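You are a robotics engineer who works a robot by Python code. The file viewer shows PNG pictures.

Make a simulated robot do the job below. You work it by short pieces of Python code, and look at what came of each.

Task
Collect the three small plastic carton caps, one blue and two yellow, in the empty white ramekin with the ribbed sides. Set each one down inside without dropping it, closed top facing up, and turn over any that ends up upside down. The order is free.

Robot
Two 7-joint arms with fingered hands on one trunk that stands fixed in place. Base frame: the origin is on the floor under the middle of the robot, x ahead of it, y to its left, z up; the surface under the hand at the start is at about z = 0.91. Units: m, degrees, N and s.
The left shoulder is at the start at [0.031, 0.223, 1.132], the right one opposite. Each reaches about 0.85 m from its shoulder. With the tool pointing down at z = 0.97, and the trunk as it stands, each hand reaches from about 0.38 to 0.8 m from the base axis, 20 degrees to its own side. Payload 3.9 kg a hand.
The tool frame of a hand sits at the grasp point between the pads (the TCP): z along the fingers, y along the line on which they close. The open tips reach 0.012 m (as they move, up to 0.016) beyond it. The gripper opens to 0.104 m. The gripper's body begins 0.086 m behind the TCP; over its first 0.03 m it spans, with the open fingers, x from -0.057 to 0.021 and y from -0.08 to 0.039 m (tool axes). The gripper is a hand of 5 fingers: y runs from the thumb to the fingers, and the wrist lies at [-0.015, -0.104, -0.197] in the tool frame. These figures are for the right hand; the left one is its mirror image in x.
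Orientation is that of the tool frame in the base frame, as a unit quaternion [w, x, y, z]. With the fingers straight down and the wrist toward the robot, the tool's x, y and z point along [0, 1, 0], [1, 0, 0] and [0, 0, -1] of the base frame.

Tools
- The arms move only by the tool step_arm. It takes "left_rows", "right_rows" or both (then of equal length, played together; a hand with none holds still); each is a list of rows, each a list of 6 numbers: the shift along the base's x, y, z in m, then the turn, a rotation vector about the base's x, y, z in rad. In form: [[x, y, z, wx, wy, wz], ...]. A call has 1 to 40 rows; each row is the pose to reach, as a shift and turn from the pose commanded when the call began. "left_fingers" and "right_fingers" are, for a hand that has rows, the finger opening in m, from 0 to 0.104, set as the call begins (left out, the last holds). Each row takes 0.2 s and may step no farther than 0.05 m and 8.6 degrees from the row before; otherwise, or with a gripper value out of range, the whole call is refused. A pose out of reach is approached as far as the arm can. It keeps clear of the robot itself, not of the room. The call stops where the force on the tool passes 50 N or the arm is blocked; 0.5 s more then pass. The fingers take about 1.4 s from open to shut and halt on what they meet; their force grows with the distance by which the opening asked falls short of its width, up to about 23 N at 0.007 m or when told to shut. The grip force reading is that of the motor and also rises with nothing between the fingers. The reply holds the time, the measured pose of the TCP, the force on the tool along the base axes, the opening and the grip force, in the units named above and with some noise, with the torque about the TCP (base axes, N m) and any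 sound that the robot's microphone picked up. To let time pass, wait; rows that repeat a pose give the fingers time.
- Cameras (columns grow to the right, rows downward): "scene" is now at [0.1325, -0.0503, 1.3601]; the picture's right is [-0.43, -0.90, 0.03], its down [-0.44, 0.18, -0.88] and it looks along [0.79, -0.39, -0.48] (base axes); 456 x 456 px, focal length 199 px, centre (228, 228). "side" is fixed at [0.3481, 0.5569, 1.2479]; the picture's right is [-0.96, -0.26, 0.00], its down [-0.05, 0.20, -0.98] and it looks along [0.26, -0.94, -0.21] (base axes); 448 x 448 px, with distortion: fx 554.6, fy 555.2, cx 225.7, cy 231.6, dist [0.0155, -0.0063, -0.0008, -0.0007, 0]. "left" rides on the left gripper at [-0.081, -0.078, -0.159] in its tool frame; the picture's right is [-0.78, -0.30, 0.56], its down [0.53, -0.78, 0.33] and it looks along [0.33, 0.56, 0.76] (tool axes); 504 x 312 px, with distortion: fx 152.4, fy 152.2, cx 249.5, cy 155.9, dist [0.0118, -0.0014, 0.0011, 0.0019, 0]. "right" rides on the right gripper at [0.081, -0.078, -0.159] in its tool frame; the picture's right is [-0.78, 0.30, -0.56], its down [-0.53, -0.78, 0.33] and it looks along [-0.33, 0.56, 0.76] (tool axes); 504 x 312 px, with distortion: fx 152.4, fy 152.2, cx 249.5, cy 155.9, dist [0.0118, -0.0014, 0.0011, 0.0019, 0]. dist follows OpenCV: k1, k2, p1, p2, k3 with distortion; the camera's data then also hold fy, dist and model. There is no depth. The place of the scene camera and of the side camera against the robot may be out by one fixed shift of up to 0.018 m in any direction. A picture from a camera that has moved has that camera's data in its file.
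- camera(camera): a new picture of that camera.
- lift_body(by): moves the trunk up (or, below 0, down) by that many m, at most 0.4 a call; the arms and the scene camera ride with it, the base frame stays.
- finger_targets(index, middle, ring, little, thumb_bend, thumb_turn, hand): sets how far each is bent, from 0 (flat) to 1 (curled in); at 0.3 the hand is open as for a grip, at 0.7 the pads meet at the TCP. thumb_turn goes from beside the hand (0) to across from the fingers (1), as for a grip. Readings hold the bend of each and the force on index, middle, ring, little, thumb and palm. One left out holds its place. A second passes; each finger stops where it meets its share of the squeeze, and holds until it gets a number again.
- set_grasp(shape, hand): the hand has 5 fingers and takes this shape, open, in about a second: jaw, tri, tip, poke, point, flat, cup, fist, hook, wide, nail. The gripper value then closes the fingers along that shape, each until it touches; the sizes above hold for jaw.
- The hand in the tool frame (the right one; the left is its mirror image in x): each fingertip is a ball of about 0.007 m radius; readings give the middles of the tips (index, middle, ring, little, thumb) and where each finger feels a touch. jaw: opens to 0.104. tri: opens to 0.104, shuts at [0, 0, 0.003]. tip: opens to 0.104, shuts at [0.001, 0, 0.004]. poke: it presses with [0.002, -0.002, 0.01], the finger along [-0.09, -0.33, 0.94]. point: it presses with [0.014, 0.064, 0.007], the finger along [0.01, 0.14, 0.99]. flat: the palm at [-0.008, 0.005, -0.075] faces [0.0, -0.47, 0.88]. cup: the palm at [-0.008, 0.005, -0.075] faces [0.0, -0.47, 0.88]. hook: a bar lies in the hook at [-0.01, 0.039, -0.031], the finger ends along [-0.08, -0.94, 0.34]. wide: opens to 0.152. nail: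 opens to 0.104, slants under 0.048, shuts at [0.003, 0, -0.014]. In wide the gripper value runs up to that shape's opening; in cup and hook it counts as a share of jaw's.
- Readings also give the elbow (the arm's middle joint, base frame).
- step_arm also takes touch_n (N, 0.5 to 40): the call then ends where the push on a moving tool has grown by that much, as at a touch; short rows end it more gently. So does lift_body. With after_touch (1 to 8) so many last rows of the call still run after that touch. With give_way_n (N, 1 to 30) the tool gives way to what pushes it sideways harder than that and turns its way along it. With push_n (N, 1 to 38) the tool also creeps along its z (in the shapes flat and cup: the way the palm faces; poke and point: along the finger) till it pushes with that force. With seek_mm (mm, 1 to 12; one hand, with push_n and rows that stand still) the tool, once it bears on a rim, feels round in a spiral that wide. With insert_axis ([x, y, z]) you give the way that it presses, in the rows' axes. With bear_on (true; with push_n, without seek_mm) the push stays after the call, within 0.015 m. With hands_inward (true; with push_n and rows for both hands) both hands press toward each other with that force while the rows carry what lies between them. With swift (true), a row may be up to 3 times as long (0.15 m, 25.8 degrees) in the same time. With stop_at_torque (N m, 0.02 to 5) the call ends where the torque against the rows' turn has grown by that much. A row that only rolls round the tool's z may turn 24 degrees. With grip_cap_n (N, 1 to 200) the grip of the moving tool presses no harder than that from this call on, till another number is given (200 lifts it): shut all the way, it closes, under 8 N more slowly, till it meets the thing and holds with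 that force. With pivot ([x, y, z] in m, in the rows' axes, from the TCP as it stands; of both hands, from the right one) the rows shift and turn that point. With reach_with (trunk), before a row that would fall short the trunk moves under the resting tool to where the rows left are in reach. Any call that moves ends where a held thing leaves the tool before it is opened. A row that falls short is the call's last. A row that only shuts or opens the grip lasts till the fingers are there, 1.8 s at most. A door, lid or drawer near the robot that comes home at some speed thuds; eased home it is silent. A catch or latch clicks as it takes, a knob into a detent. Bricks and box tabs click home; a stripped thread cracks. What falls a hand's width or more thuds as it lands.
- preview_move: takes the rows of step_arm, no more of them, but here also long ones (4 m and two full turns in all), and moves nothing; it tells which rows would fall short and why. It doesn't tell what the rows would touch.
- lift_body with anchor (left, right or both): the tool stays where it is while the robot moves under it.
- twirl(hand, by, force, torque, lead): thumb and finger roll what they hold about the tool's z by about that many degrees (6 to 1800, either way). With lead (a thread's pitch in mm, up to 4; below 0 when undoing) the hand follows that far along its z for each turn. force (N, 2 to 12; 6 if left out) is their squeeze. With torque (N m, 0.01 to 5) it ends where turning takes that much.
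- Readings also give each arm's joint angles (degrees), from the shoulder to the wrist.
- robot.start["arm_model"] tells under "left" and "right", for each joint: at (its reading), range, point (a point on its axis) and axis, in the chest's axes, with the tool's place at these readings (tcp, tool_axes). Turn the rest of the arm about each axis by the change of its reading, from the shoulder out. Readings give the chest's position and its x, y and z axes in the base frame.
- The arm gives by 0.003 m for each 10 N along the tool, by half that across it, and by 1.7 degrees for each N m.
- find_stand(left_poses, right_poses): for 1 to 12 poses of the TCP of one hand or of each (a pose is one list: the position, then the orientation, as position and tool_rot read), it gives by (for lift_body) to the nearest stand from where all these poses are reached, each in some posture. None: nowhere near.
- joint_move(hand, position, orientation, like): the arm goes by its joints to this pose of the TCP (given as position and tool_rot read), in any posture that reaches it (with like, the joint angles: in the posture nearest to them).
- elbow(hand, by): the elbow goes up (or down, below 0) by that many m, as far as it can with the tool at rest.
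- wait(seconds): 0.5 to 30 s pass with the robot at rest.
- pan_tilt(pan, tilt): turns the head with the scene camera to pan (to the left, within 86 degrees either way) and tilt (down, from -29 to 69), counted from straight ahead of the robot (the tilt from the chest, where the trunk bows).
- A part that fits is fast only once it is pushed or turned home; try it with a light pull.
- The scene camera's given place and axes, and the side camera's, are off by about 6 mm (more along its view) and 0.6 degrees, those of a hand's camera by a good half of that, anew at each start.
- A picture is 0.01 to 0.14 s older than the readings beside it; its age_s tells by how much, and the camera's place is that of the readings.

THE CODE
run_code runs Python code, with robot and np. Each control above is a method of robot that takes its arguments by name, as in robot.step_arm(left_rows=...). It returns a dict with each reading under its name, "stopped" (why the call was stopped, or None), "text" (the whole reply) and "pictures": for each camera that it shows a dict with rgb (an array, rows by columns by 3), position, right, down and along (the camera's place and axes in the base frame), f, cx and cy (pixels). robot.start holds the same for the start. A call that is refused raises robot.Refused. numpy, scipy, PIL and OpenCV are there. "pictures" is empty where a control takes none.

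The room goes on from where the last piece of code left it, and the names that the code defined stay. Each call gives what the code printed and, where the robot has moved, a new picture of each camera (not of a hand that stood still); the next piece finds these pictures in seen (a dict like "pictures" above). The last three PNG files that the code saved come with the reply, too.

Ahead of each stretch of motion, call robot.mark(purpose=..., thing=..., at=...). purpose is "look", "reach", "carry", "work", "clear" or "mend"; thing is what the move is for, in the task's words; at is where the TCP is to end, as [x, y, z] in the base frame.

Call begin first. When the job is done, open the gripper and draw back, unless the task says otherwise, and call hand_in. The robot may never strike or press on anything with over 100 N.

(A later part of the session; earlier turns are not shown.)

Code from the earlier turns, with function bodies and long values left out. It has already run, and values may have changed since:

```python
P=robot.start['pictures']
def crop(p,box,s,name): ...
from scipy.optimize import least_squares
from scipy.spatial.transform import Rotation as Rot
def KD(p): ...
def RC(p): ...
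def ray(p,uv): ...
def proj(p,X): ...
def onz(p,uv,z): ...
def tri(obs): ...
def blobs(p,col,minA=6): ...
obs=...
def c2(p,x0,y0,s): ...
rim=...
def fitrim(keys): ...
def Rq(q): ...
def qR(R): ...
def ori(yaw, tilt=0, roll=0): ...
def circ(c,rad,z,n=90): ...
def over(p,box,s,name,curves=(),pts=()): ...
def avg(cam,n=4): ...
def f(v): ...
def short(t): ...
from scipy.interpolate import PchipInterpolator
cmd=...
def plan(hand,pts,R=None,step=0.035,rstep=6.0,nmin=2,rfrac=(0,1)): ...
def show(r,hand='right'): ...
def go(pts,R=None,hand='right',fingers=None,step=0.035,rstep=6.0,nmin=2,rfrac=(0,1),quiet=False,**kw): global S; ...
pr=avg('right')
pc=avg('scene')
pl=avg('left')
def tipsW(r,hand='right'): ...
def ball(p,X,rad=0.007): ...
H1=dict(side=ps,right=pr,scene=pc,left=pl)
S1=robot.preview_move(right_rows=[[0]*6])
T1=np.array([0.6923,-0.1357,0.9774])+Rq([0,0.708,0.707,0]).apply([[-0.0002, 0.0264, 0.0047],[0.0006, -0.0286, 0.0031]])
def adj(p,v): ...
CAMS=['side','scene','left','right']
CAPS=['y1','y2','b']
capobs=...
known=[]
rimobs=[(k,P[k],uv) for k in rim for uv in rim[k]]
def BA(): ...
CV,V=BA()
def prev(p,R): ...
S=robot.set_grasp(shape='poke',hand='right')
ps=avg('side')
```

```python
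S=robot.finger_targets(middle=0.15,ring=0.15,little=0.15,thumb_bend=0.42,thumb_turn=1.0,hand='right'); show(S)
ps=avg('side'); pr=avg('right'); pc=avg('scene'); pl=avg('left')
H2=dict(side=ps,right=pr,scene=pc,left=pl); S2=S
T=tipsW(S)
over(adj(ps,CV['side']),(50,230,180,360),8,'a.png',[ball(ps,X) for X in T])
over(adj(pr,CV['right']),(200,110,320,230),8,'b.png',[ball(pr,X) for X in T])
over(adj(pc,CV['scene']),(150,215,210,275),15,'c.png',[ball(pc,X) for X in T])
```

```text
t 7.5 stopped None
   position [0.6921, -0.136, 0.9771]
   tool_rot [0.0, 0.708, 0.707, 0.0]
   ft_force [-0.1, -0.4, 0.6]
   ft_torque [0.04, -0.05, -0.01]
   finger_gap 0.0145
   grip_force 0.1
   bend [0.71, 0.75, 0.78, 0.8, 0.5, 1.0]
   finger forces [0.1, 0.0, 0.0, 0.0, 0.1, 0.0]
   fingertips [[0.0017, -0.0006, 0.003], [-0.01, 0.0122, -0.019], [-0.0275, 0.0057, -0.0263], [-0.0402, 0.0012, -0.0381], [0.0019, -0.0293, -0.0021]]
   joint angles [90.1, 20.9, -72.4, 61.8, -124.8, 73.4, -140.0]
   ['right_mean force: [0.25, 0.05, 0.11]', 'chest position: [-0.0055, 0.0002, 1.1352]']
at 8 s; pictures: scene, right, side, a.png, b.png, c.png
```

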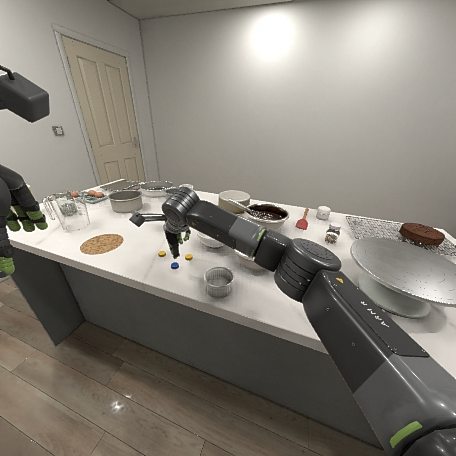

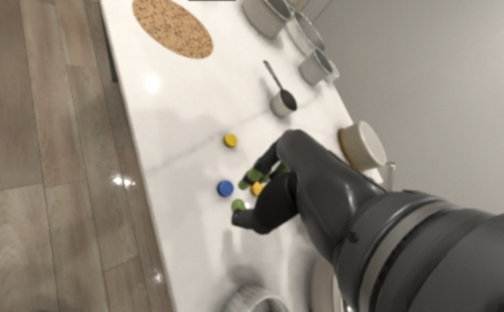

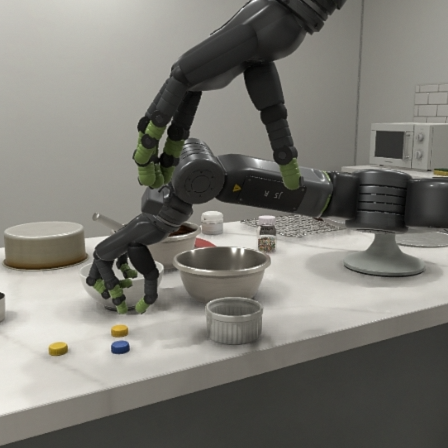

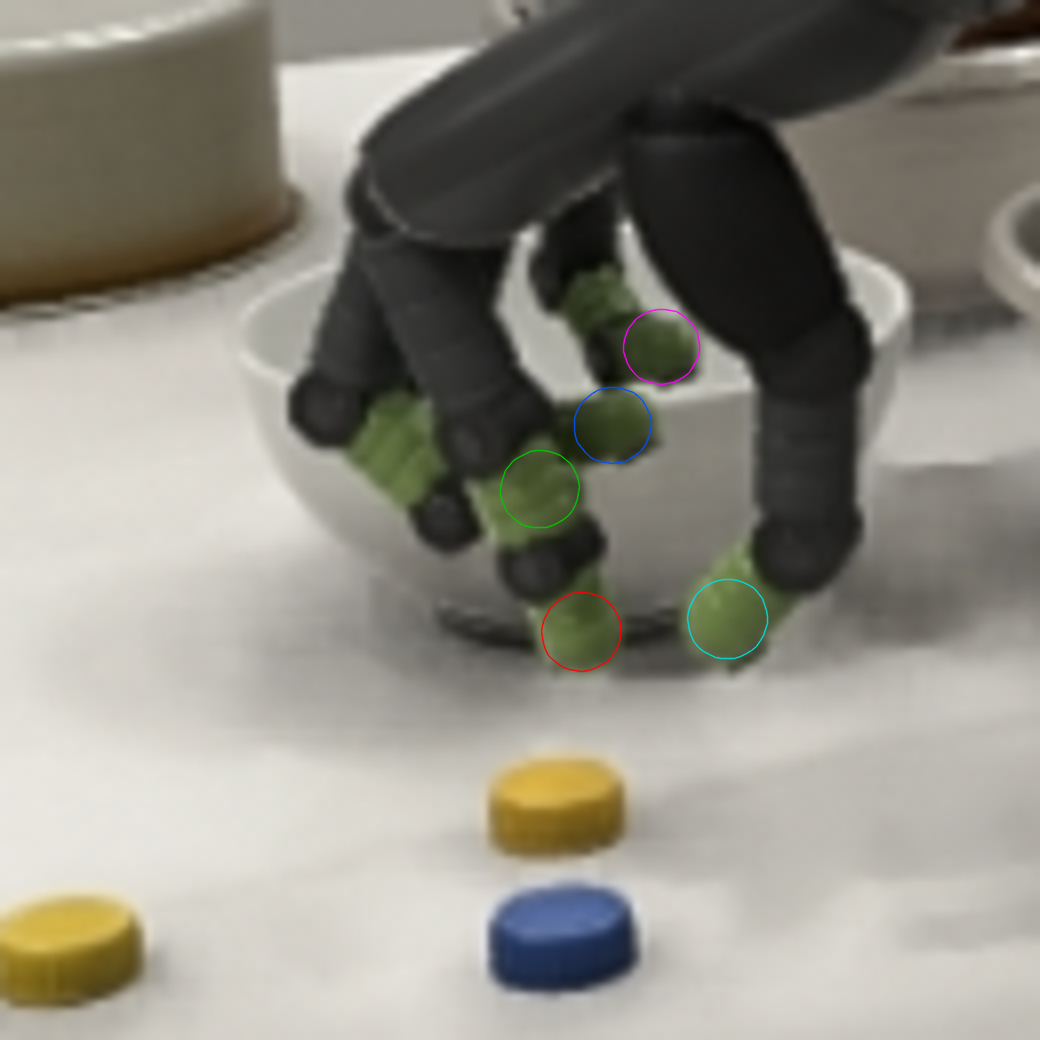

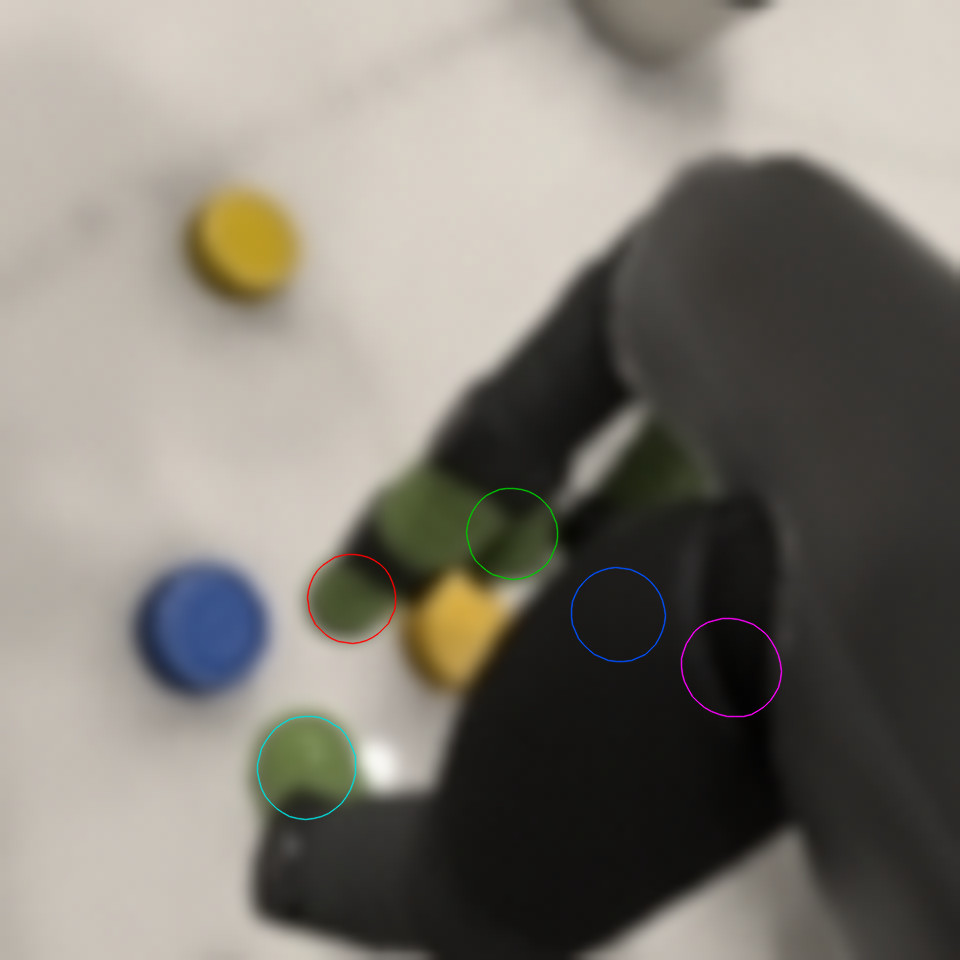

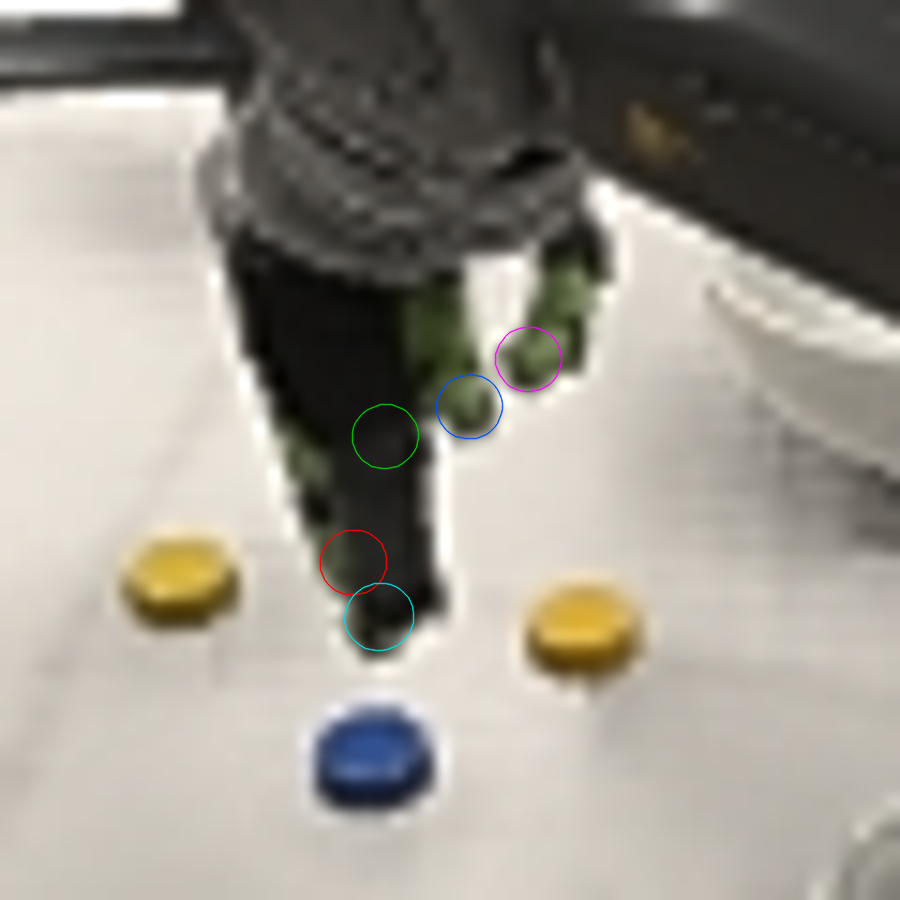

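```python
S=robot.wait(seconds=1.0); show(S)
```

```text
t 8.6 stopped None
   position [0.6921, -0.1361, 0.9772]
   tool_rot [0.001, 0.708, 0.707, -0.001]
   ft_force [-0.2, -0.2, -0.9]
   ft_torque [0.0, -0.06, -0.01]
   finger_gap 0.0304
   grip_force 0.0
   bend [0.71, 0.44, 0.54, 0.62, 0.43, 0.99]
   finger forces [0.0, 0.1, 0.1, 0.0, 0.0, 0.1]
   fingertips [[0.0017, -0.0006, 0.003], [-0.0099, 0.0441, -0.0068], [-0.0274, 0.0347, -0.0123], [-0.0495, 0.0239, -0.0262], [0.0002, -0.045, 0.0027]]
   joint angles [90.1, 20.9, -72.4, 61.8, -124.8, 73.4, -140.0]
   ['right_mean force: [0.03, 0.02, 0.26]', 'chest position: [-0.0055, 0.0002, 1.1352]']
at 9 s; pictures: scene, right, side
```

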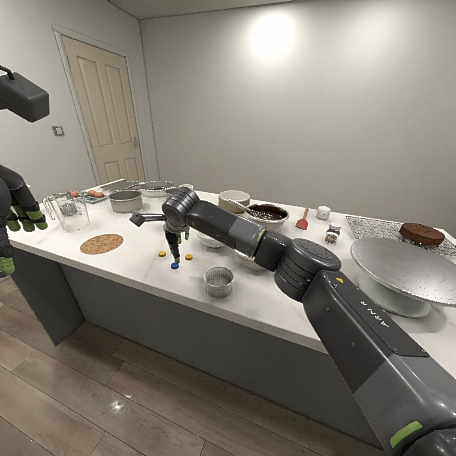

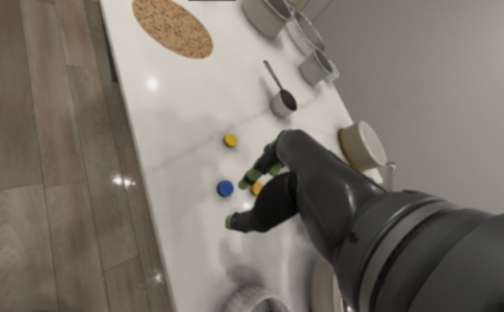

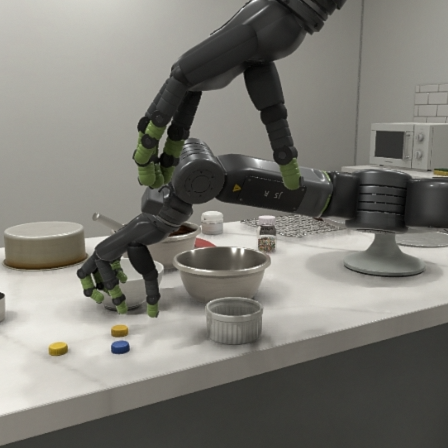

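```python
S=robot.finger_targets(thumb_bend=0.37,hand='right'); show(S)
ps=avg('side'); pr=avg('right'); pc=avg('scene'); pl=avg('left')
H2=dict(side=ps,right=pr,scene=pc,left=pl); S2=S
T=tipsW(S)
A=lambda k,p: adj(p,CV[k])
over(A('side',ps),(50,230,180,360),8,'a.png',[ball(A('side',ps),X) for X in T])
over(A('right',pr),(200,110,320,240),8,'b.png',[ball(A('right',pr),X) for X in T])
over(A('scene',pc),(150,215,210,275),15,'c.png',[ball(A('scene',pc),X) for X in T])
```

```text
t 9.9 stopped None
   position [0.6921, -0.1361, 0.9771]
   tool_rot [0.001, 0.708, 0.707, -0.001]
   ft_force [0.1, 0.0, 0.6]
   ft_torque [0.01, 0.05, -0.01]
   finger_gap 0.0369
   grip_force 0.0
   bend [0.71, 0.26, 0.33, 0.48, 0.36, 0.98]
   finger forces [0.1, 0.0, 0.1, 0.0, 0.0, 0.0]
   fingertips [[0.0017, -0.0006, 0.003], [-0.0114, 0.0659, -0.0012], [-0.028, 0.0578, -0.0054], [-0.0447, 0.0401, -0.0201], [0.0007, -0.0508, 0.0033]]
   joint angles [90.1, 20.9, -72.4, 61.8, -124.8, 73.4, -140.0]
   ['right_mean force: [0.15, 0.08, -0.08]', 'chest position: [-0.0055, 0.0002, 1.1352]']
at 10 s; pictures: scene, right, side, a.png, b.png, c.png
```

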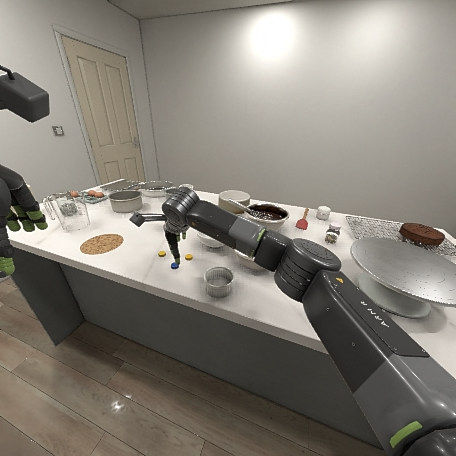

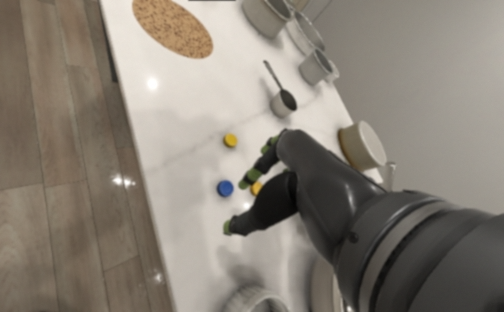

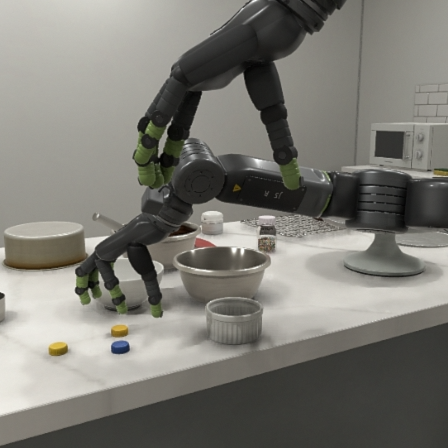

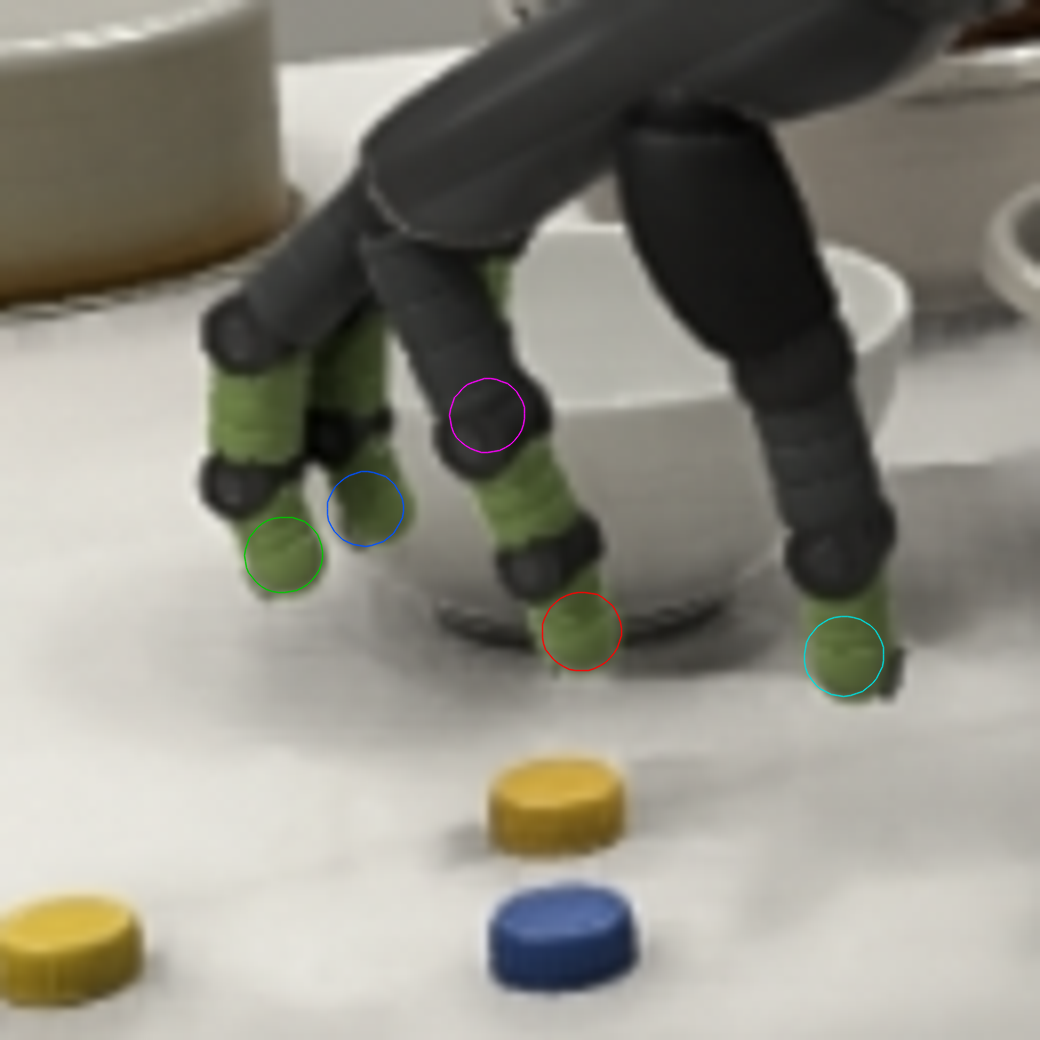

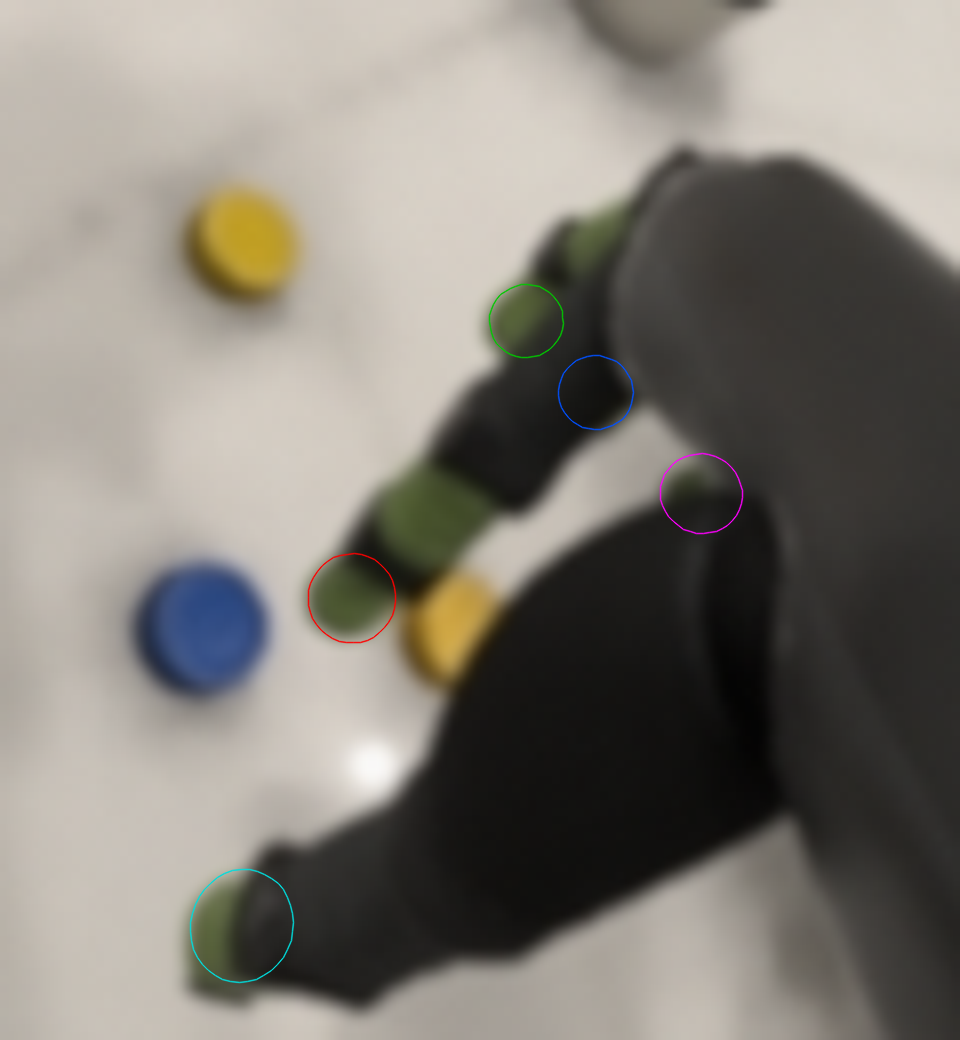

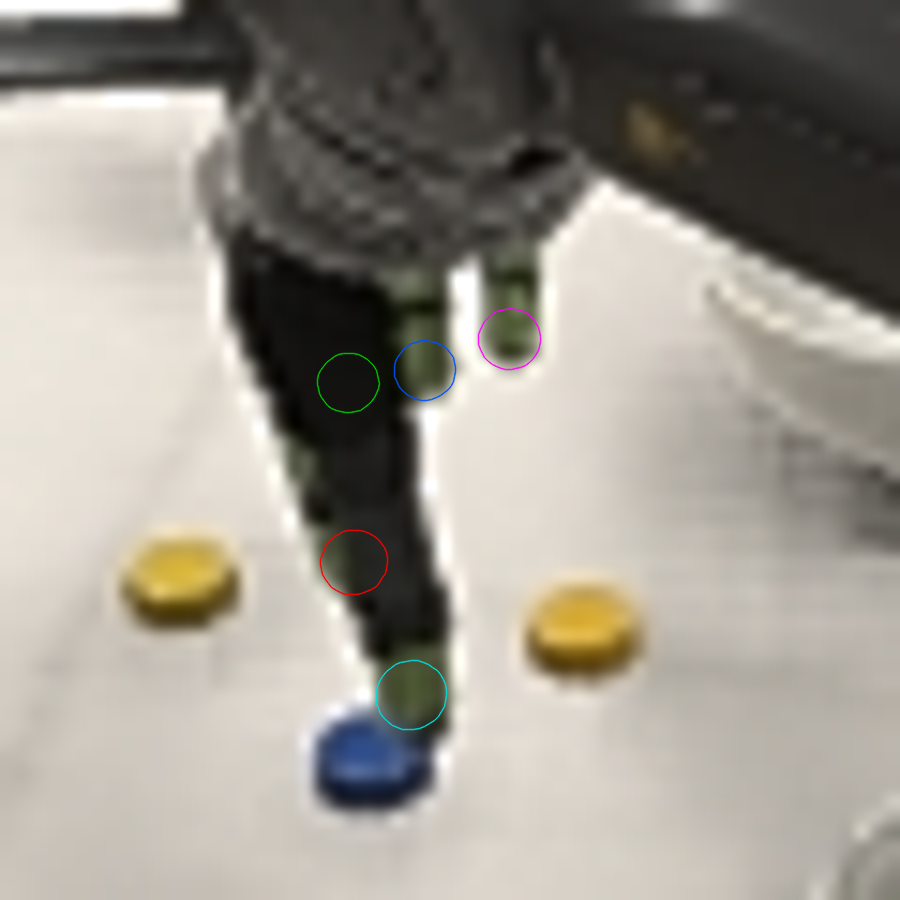

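```python
def go(pts,R=None,hand='right',step=0.035,rstep=6.0,nmin=2,rfrac=(0,1),quiet=False,**kw):
    global S
    cmd[hand]=[np.array(S[hand+'_position']),Rq(S[hand+'_tool_rot'])]
    rows,pe,Re=plan(hand,pts,R,step,rstep,nmin,rfrac)
    S=robot.step_arm(**{hand+'_rows':rows},**kw)
    cmd[hand]=[np.array(S[hand+'_position']),Rq(S[hand+'_tool_rot'])]
    if not quiet: print(len(rows),'rows; aim',pe.round(4)); show(S,hand)
    return S
def tcp(X,R,gy=-0.021): return np.array(X,float)-R.apply([0.001,gy,0.003])
CAP={'y1':V[24:26],'y2':V[26:28],'b':V[28:30]}; ZT=0.909
Rb=ori(3,0,-8)
robot.mark(purpose="reach",thing="blue carton cap",at=list(tcp([*CAP['b'],0.916],Rb,-0.022).round(4)))
go([tcp([*CAP['b'],0.930],Rb,-0.0245)],Rb,step=0.015)
def capcurves(c,z0,rad=0.0133,h=0.010): return [circ(c,rad,z0),circ(c,rad,z0+h)]
def look(center,extra=(),half=(45,45,30),cams=('side','right','scene'),n=3):
    global H
    H={}; T=tipsW(S)
    for k,hf,nm in zip(cams,half,('a.png','b.png','c.png')):
        H[k]=avg(k,n); p=A(k,H[k]); u,v=proj(p,np.array(center))[0].round().astype(int)
        over(p,(u-hf,v-hf,u+hf,v+hf),max(2,int(500/hf)),nm,[ball(p,T[0]),ball(p,T[4])]+list(extra))
look([*CAP['b'],0.925],capcurves(CAP['b'],ZT),half=(50,40,25))
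```

```text
5 rows; aim [ 0.7227 -0.1339  0.9331]
t 11.4 stopped None
   position [0.7226, -0.131, 0.9335]
   tool_rot [0.05, 0.687, 0.724, -0.047]
   ft_force [0.3, 0.1, -0.1]
   ft_torque [-0.01, 0.01, 0.0]
   finger_gap 0.0367
   grip_force 0.1
   bend [0.71, 0.15, 0.18, 0.34, 0.36, 0.98]
   finger forces [0.1, 0.1, 0.1, 0.0, 0.0, 0.0]
   fingertips [[0.0018, 0.0013, 0.0031], [-0.0107, 0.0855, -0.0032], [-0.03, 0.0767, -0.008], [-0.0461, 0.0551, -0.0211], [0.0007, -0.0508, 0.0033]]
   joint angles [89.1, 13.0, -76.7, 48.1, -127.8, 67.4, -147.7]
   ["right joints allow a turn about the tool's z of: [40.0, -10.0]", 'chest position: [-0.0053, 0.0004, 1.1352]']
at 11 s; pictures: scene, right, side, a.png, b.png, c.png
```

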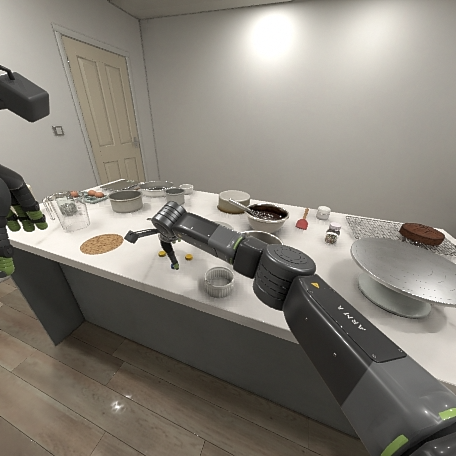

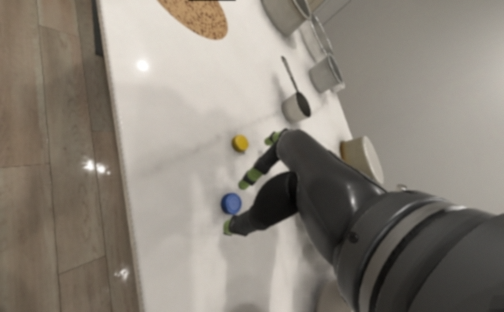

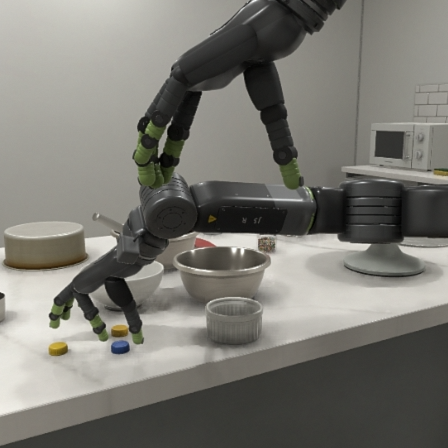

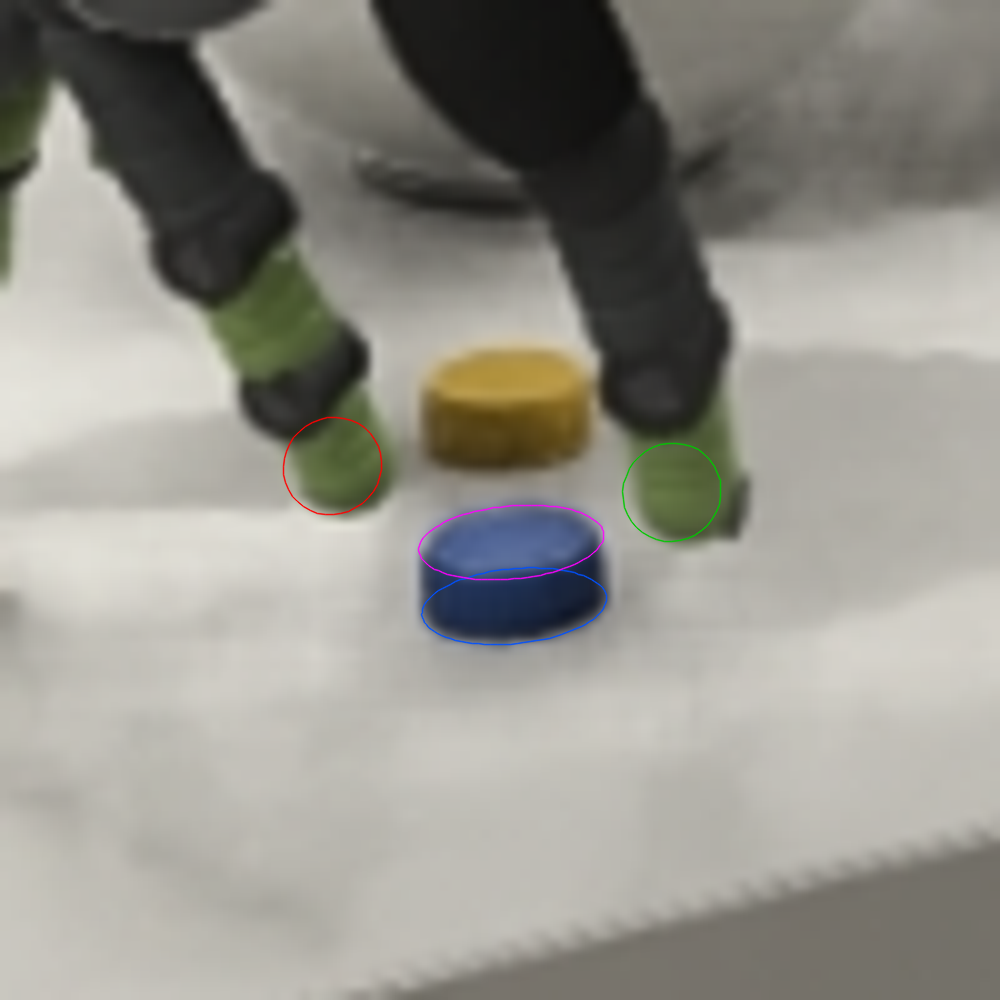

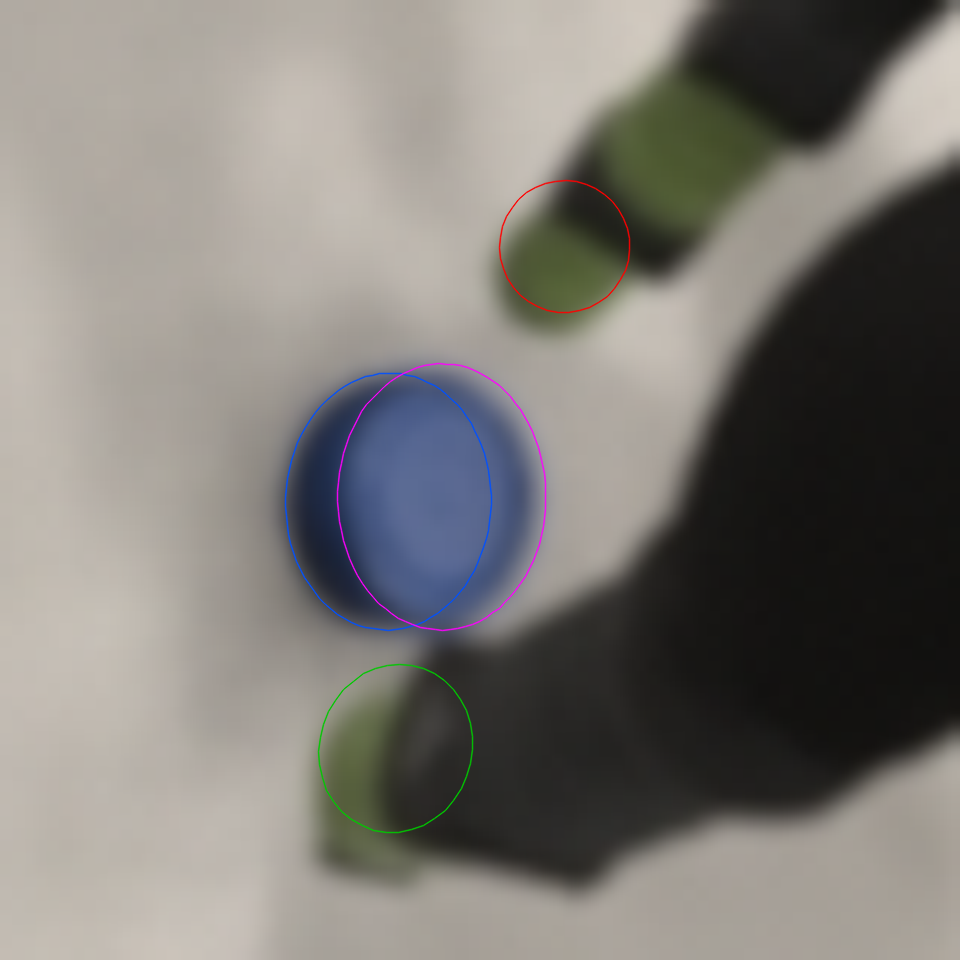

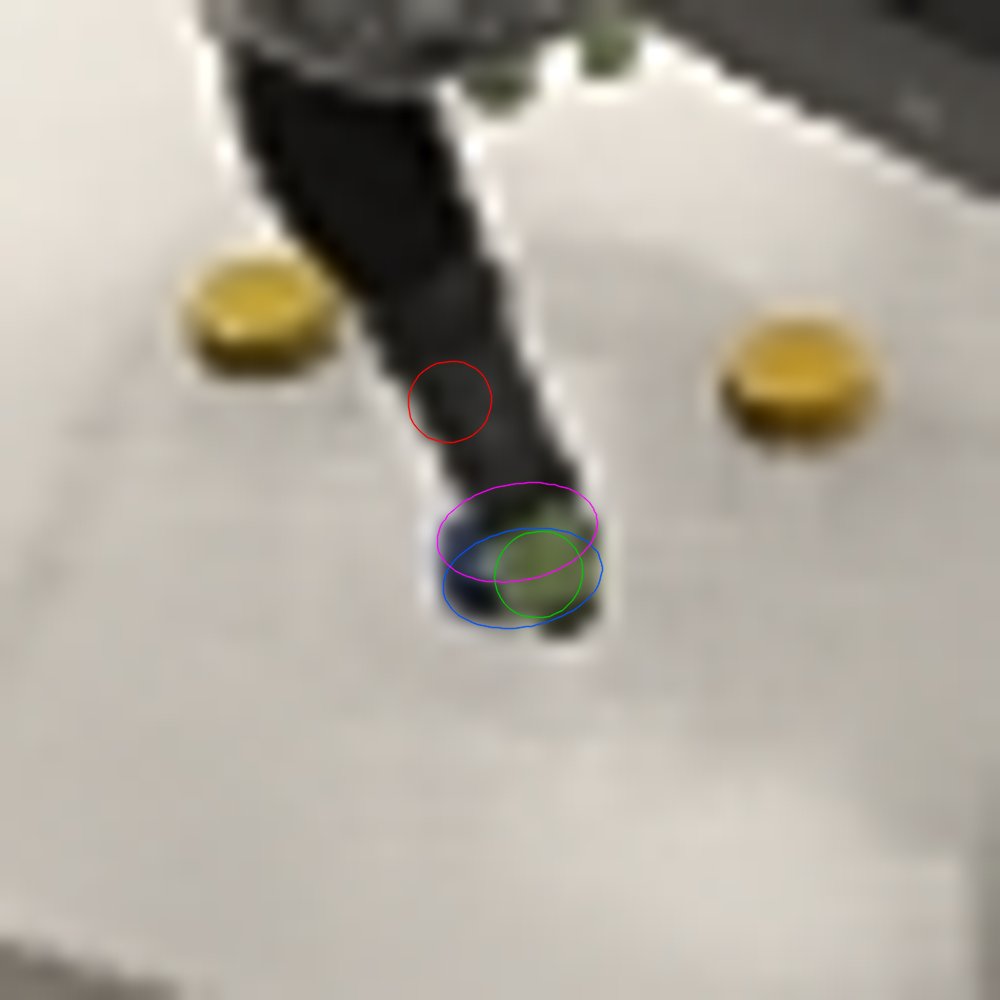

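```python
# camera-to-tool transform from the settled pose S2
Rt=Rq(S2['right_tool_rot']); pc_=H2['right']
camT=Rt.inv().apply(pc_['position']-np.array(S2['right_position'])); camR=Rt.inv()*Rot.from_matrix(RC(pc_).T)
print(camT.round(4))
def pose_now(n=4):
    ps_=[robot.camera(camera='right')['pictures']['right'] for _ in range(n)]
    Rs=[Rot.from_matrix(RC(p).T)*camR.inv() for p in ps_]
    X=[p['position']-R.apply(camT) for p,R in zip(ps_,Rs)]
    return np.mean(X,0),Rot.from_quat([R.as_quat() for R in Rs]).mean(),np.std(X,0)
p,R,sd=pose_now(); print(p.round(4),np.round(qR(R),4),sd.round(4), np.round(qR(Rb),4))
print(robot.preview_move(right_rows=[[0]*6])['text'])
print('cap in tool',R.inv().apply(np.r_[CAP['b'],0.916]-p).round(4))
```

```text
[ 0.0811 -0.0778 -0.1593]
[ 0.7214 -0.1315  0.9342] [ 0.0492  0.6866  0.7239 -0.0463] [0. 0. 0.] [ 0.0506  0.6867  0.7236 -0.048 ]
every row is in reach
right fingertips at the last pose, as now bent (base frame): [[0.724, -0.131, 0.93], [0.809, -0.138, 0.938], [0.802, -0.157, 0.945], [0.78, -0.172, 0.96], [0.672, -0.136, 0.93]]
cap in tool [ 0.0006 -0.0233  0.0183]
at 11 s; pictures: scene, side
```

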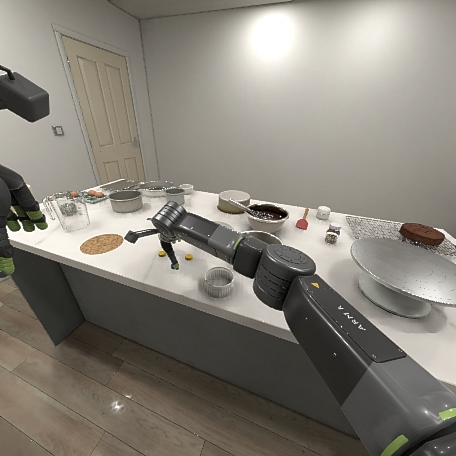

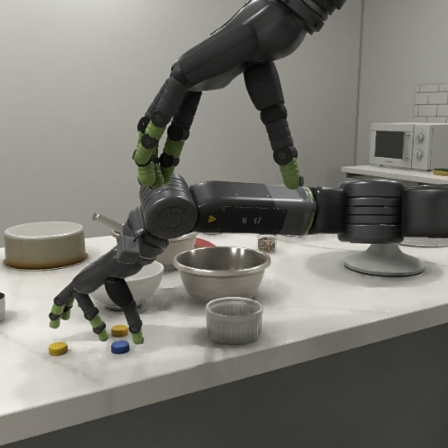

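```python
def sync():
    p,R,_=pose_now(1); cmd['right']=[p,R]; return p,R
def go(pts,R=None,hand='right',step=0.035,rstep=6.0,nmin=2,rfrac=(0,1),quiet=False,**kw):
    global S
    sync()
    rows,pe,Re=plan(hand,pts,R,step,rstep,nmin,rfrac)
    S=robot.step_arm(**{hand+'_rows':rows},**kw)
    if not quiet: print(len(rows),'rows; aim',pe.round(4)); show(S,hand); print('   settled',sync()[0].round(4))
    return S
def rel(shifts,**kw):
    global S
    S=robot.step_arm(right_rows=[list(map(float,s))+[0,0,0] for s in shifts],**kw); show(S); print('   settled',sync()[0].round(4)); return S
def tipsW(r,hand='right'):
    p,R=sync(); return p+R.apply(np.array(r[hand+'_fingertips']))
p,R=sync()
d=tcp([*CAP['b'],0.9152],R,-0.0225)-p; print(d.round(4))
fr=[0.25,0.5,0.7,0.83,0.92,1.0]; fl=[0.3,0.6,0.85,1,1,1]
rel([[d[0]*a,d[1]*a,d[2]*b] for a,b in zip(fl,fr)],touch_n=2.0,grip_cap_n=6)
look([*CAP['b'],0.92],capcurves(CAP['b'],ZT),half=(40,35,25))
```

```text
[-0.0006 -0.0025 -0.0159]
t 13.1 stopped stopped in row 6 (right hand): the force on the tool changed by as much as was asked; the commanded pose now lies on the row's line, as far along as the tool got
   position [0.722, -0.1343, 0.9207]
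   tool_rot [0.049, 0.687, 0.724, -0.046]
   ft_force [0.9, 0.0, 2.0]
   ft_torque [-0.01, -0.01, -0.03]
   finger_gap 0.0364
   grip_force 0.3
   bend [0.71, 0.15, 0.15, 0.17, 0.35, 0.98]
   finger forces [1.3, 0.0, 0.0, 0.0, 0.1, 0.0]
   fingertips [[0.0021, -0.0005, 0.0031], [-0.0107, 0.0855, -0.0032], [-0.0311, 0.0802, -0.0084], [-0.0486, 0.066, -0.0256], [0.0007, -0.0508, 0.0033]]
   joint angles [88.0, 13.5, -77.2, 48.3, -128.1, 66.2, -147.3]
   ['right_touch: [[0.0053, 0.0039, 0.0118], -, -, -, -]', "right joints allow a turn about the tool's z of: [50.0, -10.0]", 'chest position: [-0.0055, 0.0004, 1.1352]', "stopped in row 6 (right hand): the force on the tool changed by as much as was asked; the commanded pose now lies on the row's line, as far along as the tool got"]
   settled [ 0.7224 -0.1343  0.9209]
at 13 s; pictures: scene, right, side, a.png, b.png, c.png
```

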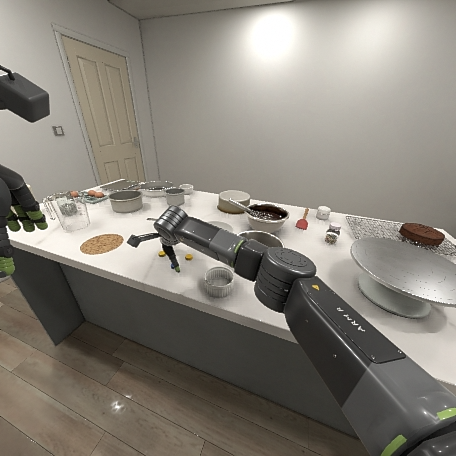

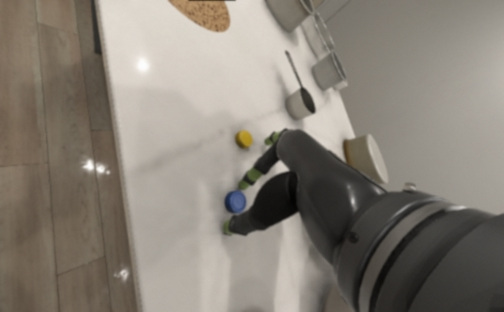

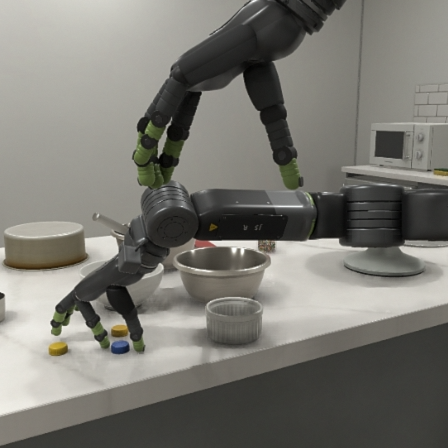

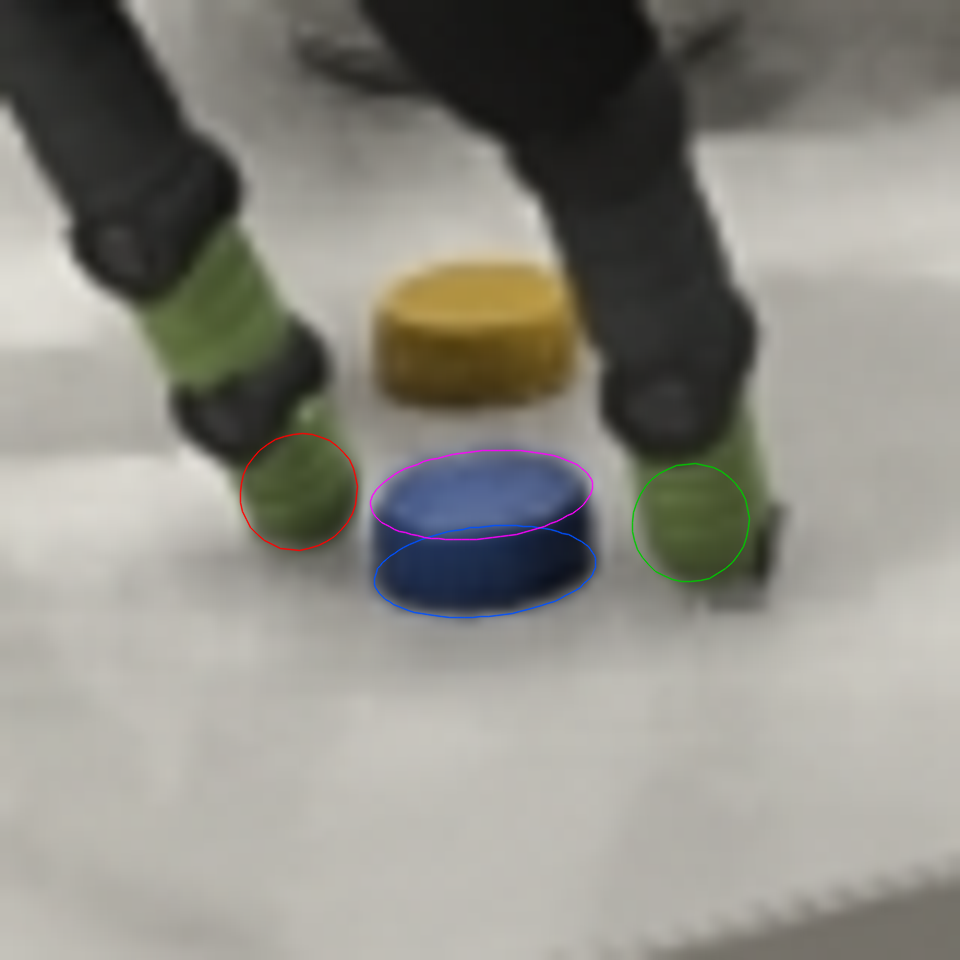

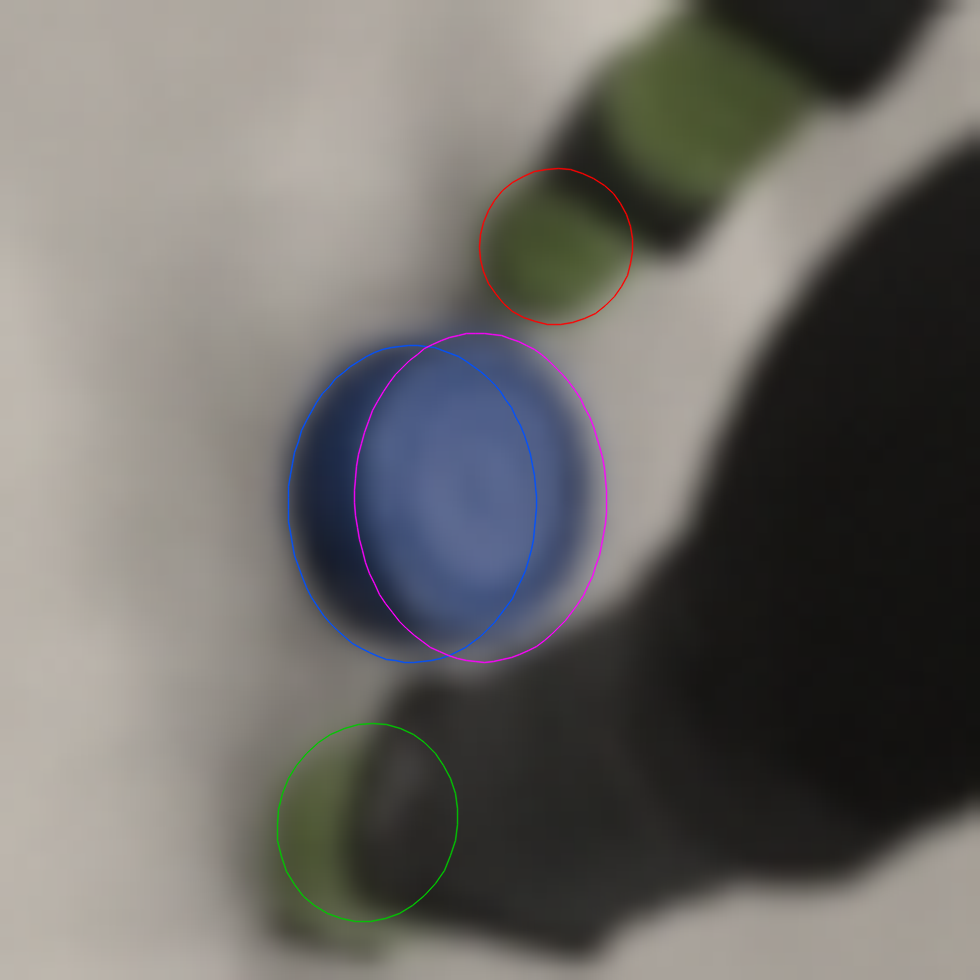

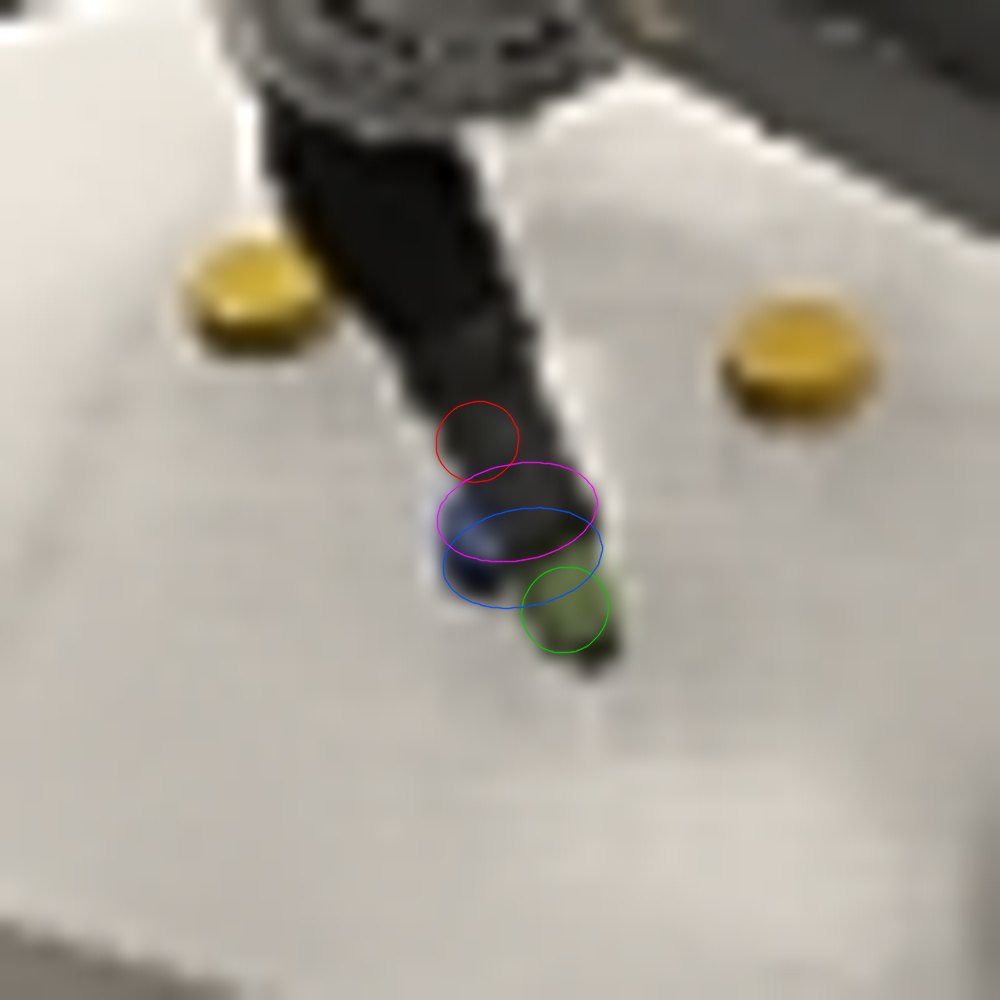

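```python
S=robot.finger_targets(thumb_bend=0.56,hand='right'); show(S)
look([*CAP['b'],0.92],capcurves(CAP['b'],ZT),half=(40,35),cams=('side','right'))
```

```text
t 14.3 stopped None
   position [0.7217, -0.134, 0.9226]
   tool_rot [0.049, 0.687, 0.724, -0.047]
   ft_force [-1.3, 0.3, 3.3]
   ft_torque [0.02, 0.11, -0.04]
   finger_gap 0.0235
   grip_force 3.3
   bend [0.71, 0.15, 0.15, 0.16, 0.44, 1.0]
   finger forces [2.2, 0.1, 0.0, 0.1, 4.9, 0.0]
   fingertips [[0.0021, -0.0005, 0.0031], [-0.0107, 0.0855, -0.0032], [-0.0311, 0.0802, -0.0084], [-0.0496, 0.0671, -0.0258], [-0.0029, -0.0376, 0.0048]]
   joint angles [88.1, 13.3, -77.1, 48.0, -127.9, 66.3, -147.5]
   ['right_mean force: [-0.62, 0.27, 2.02]', 'right_touch: [[0.0029, -0.0044, 0.0024], -, -, -, [-0.0006, -0.0382, 0.0082]]', 'chest position: [-0.0059, 0.0006, 1.1352]']
at 14 s; pictures: scene, right, side, a.png, b.png
```

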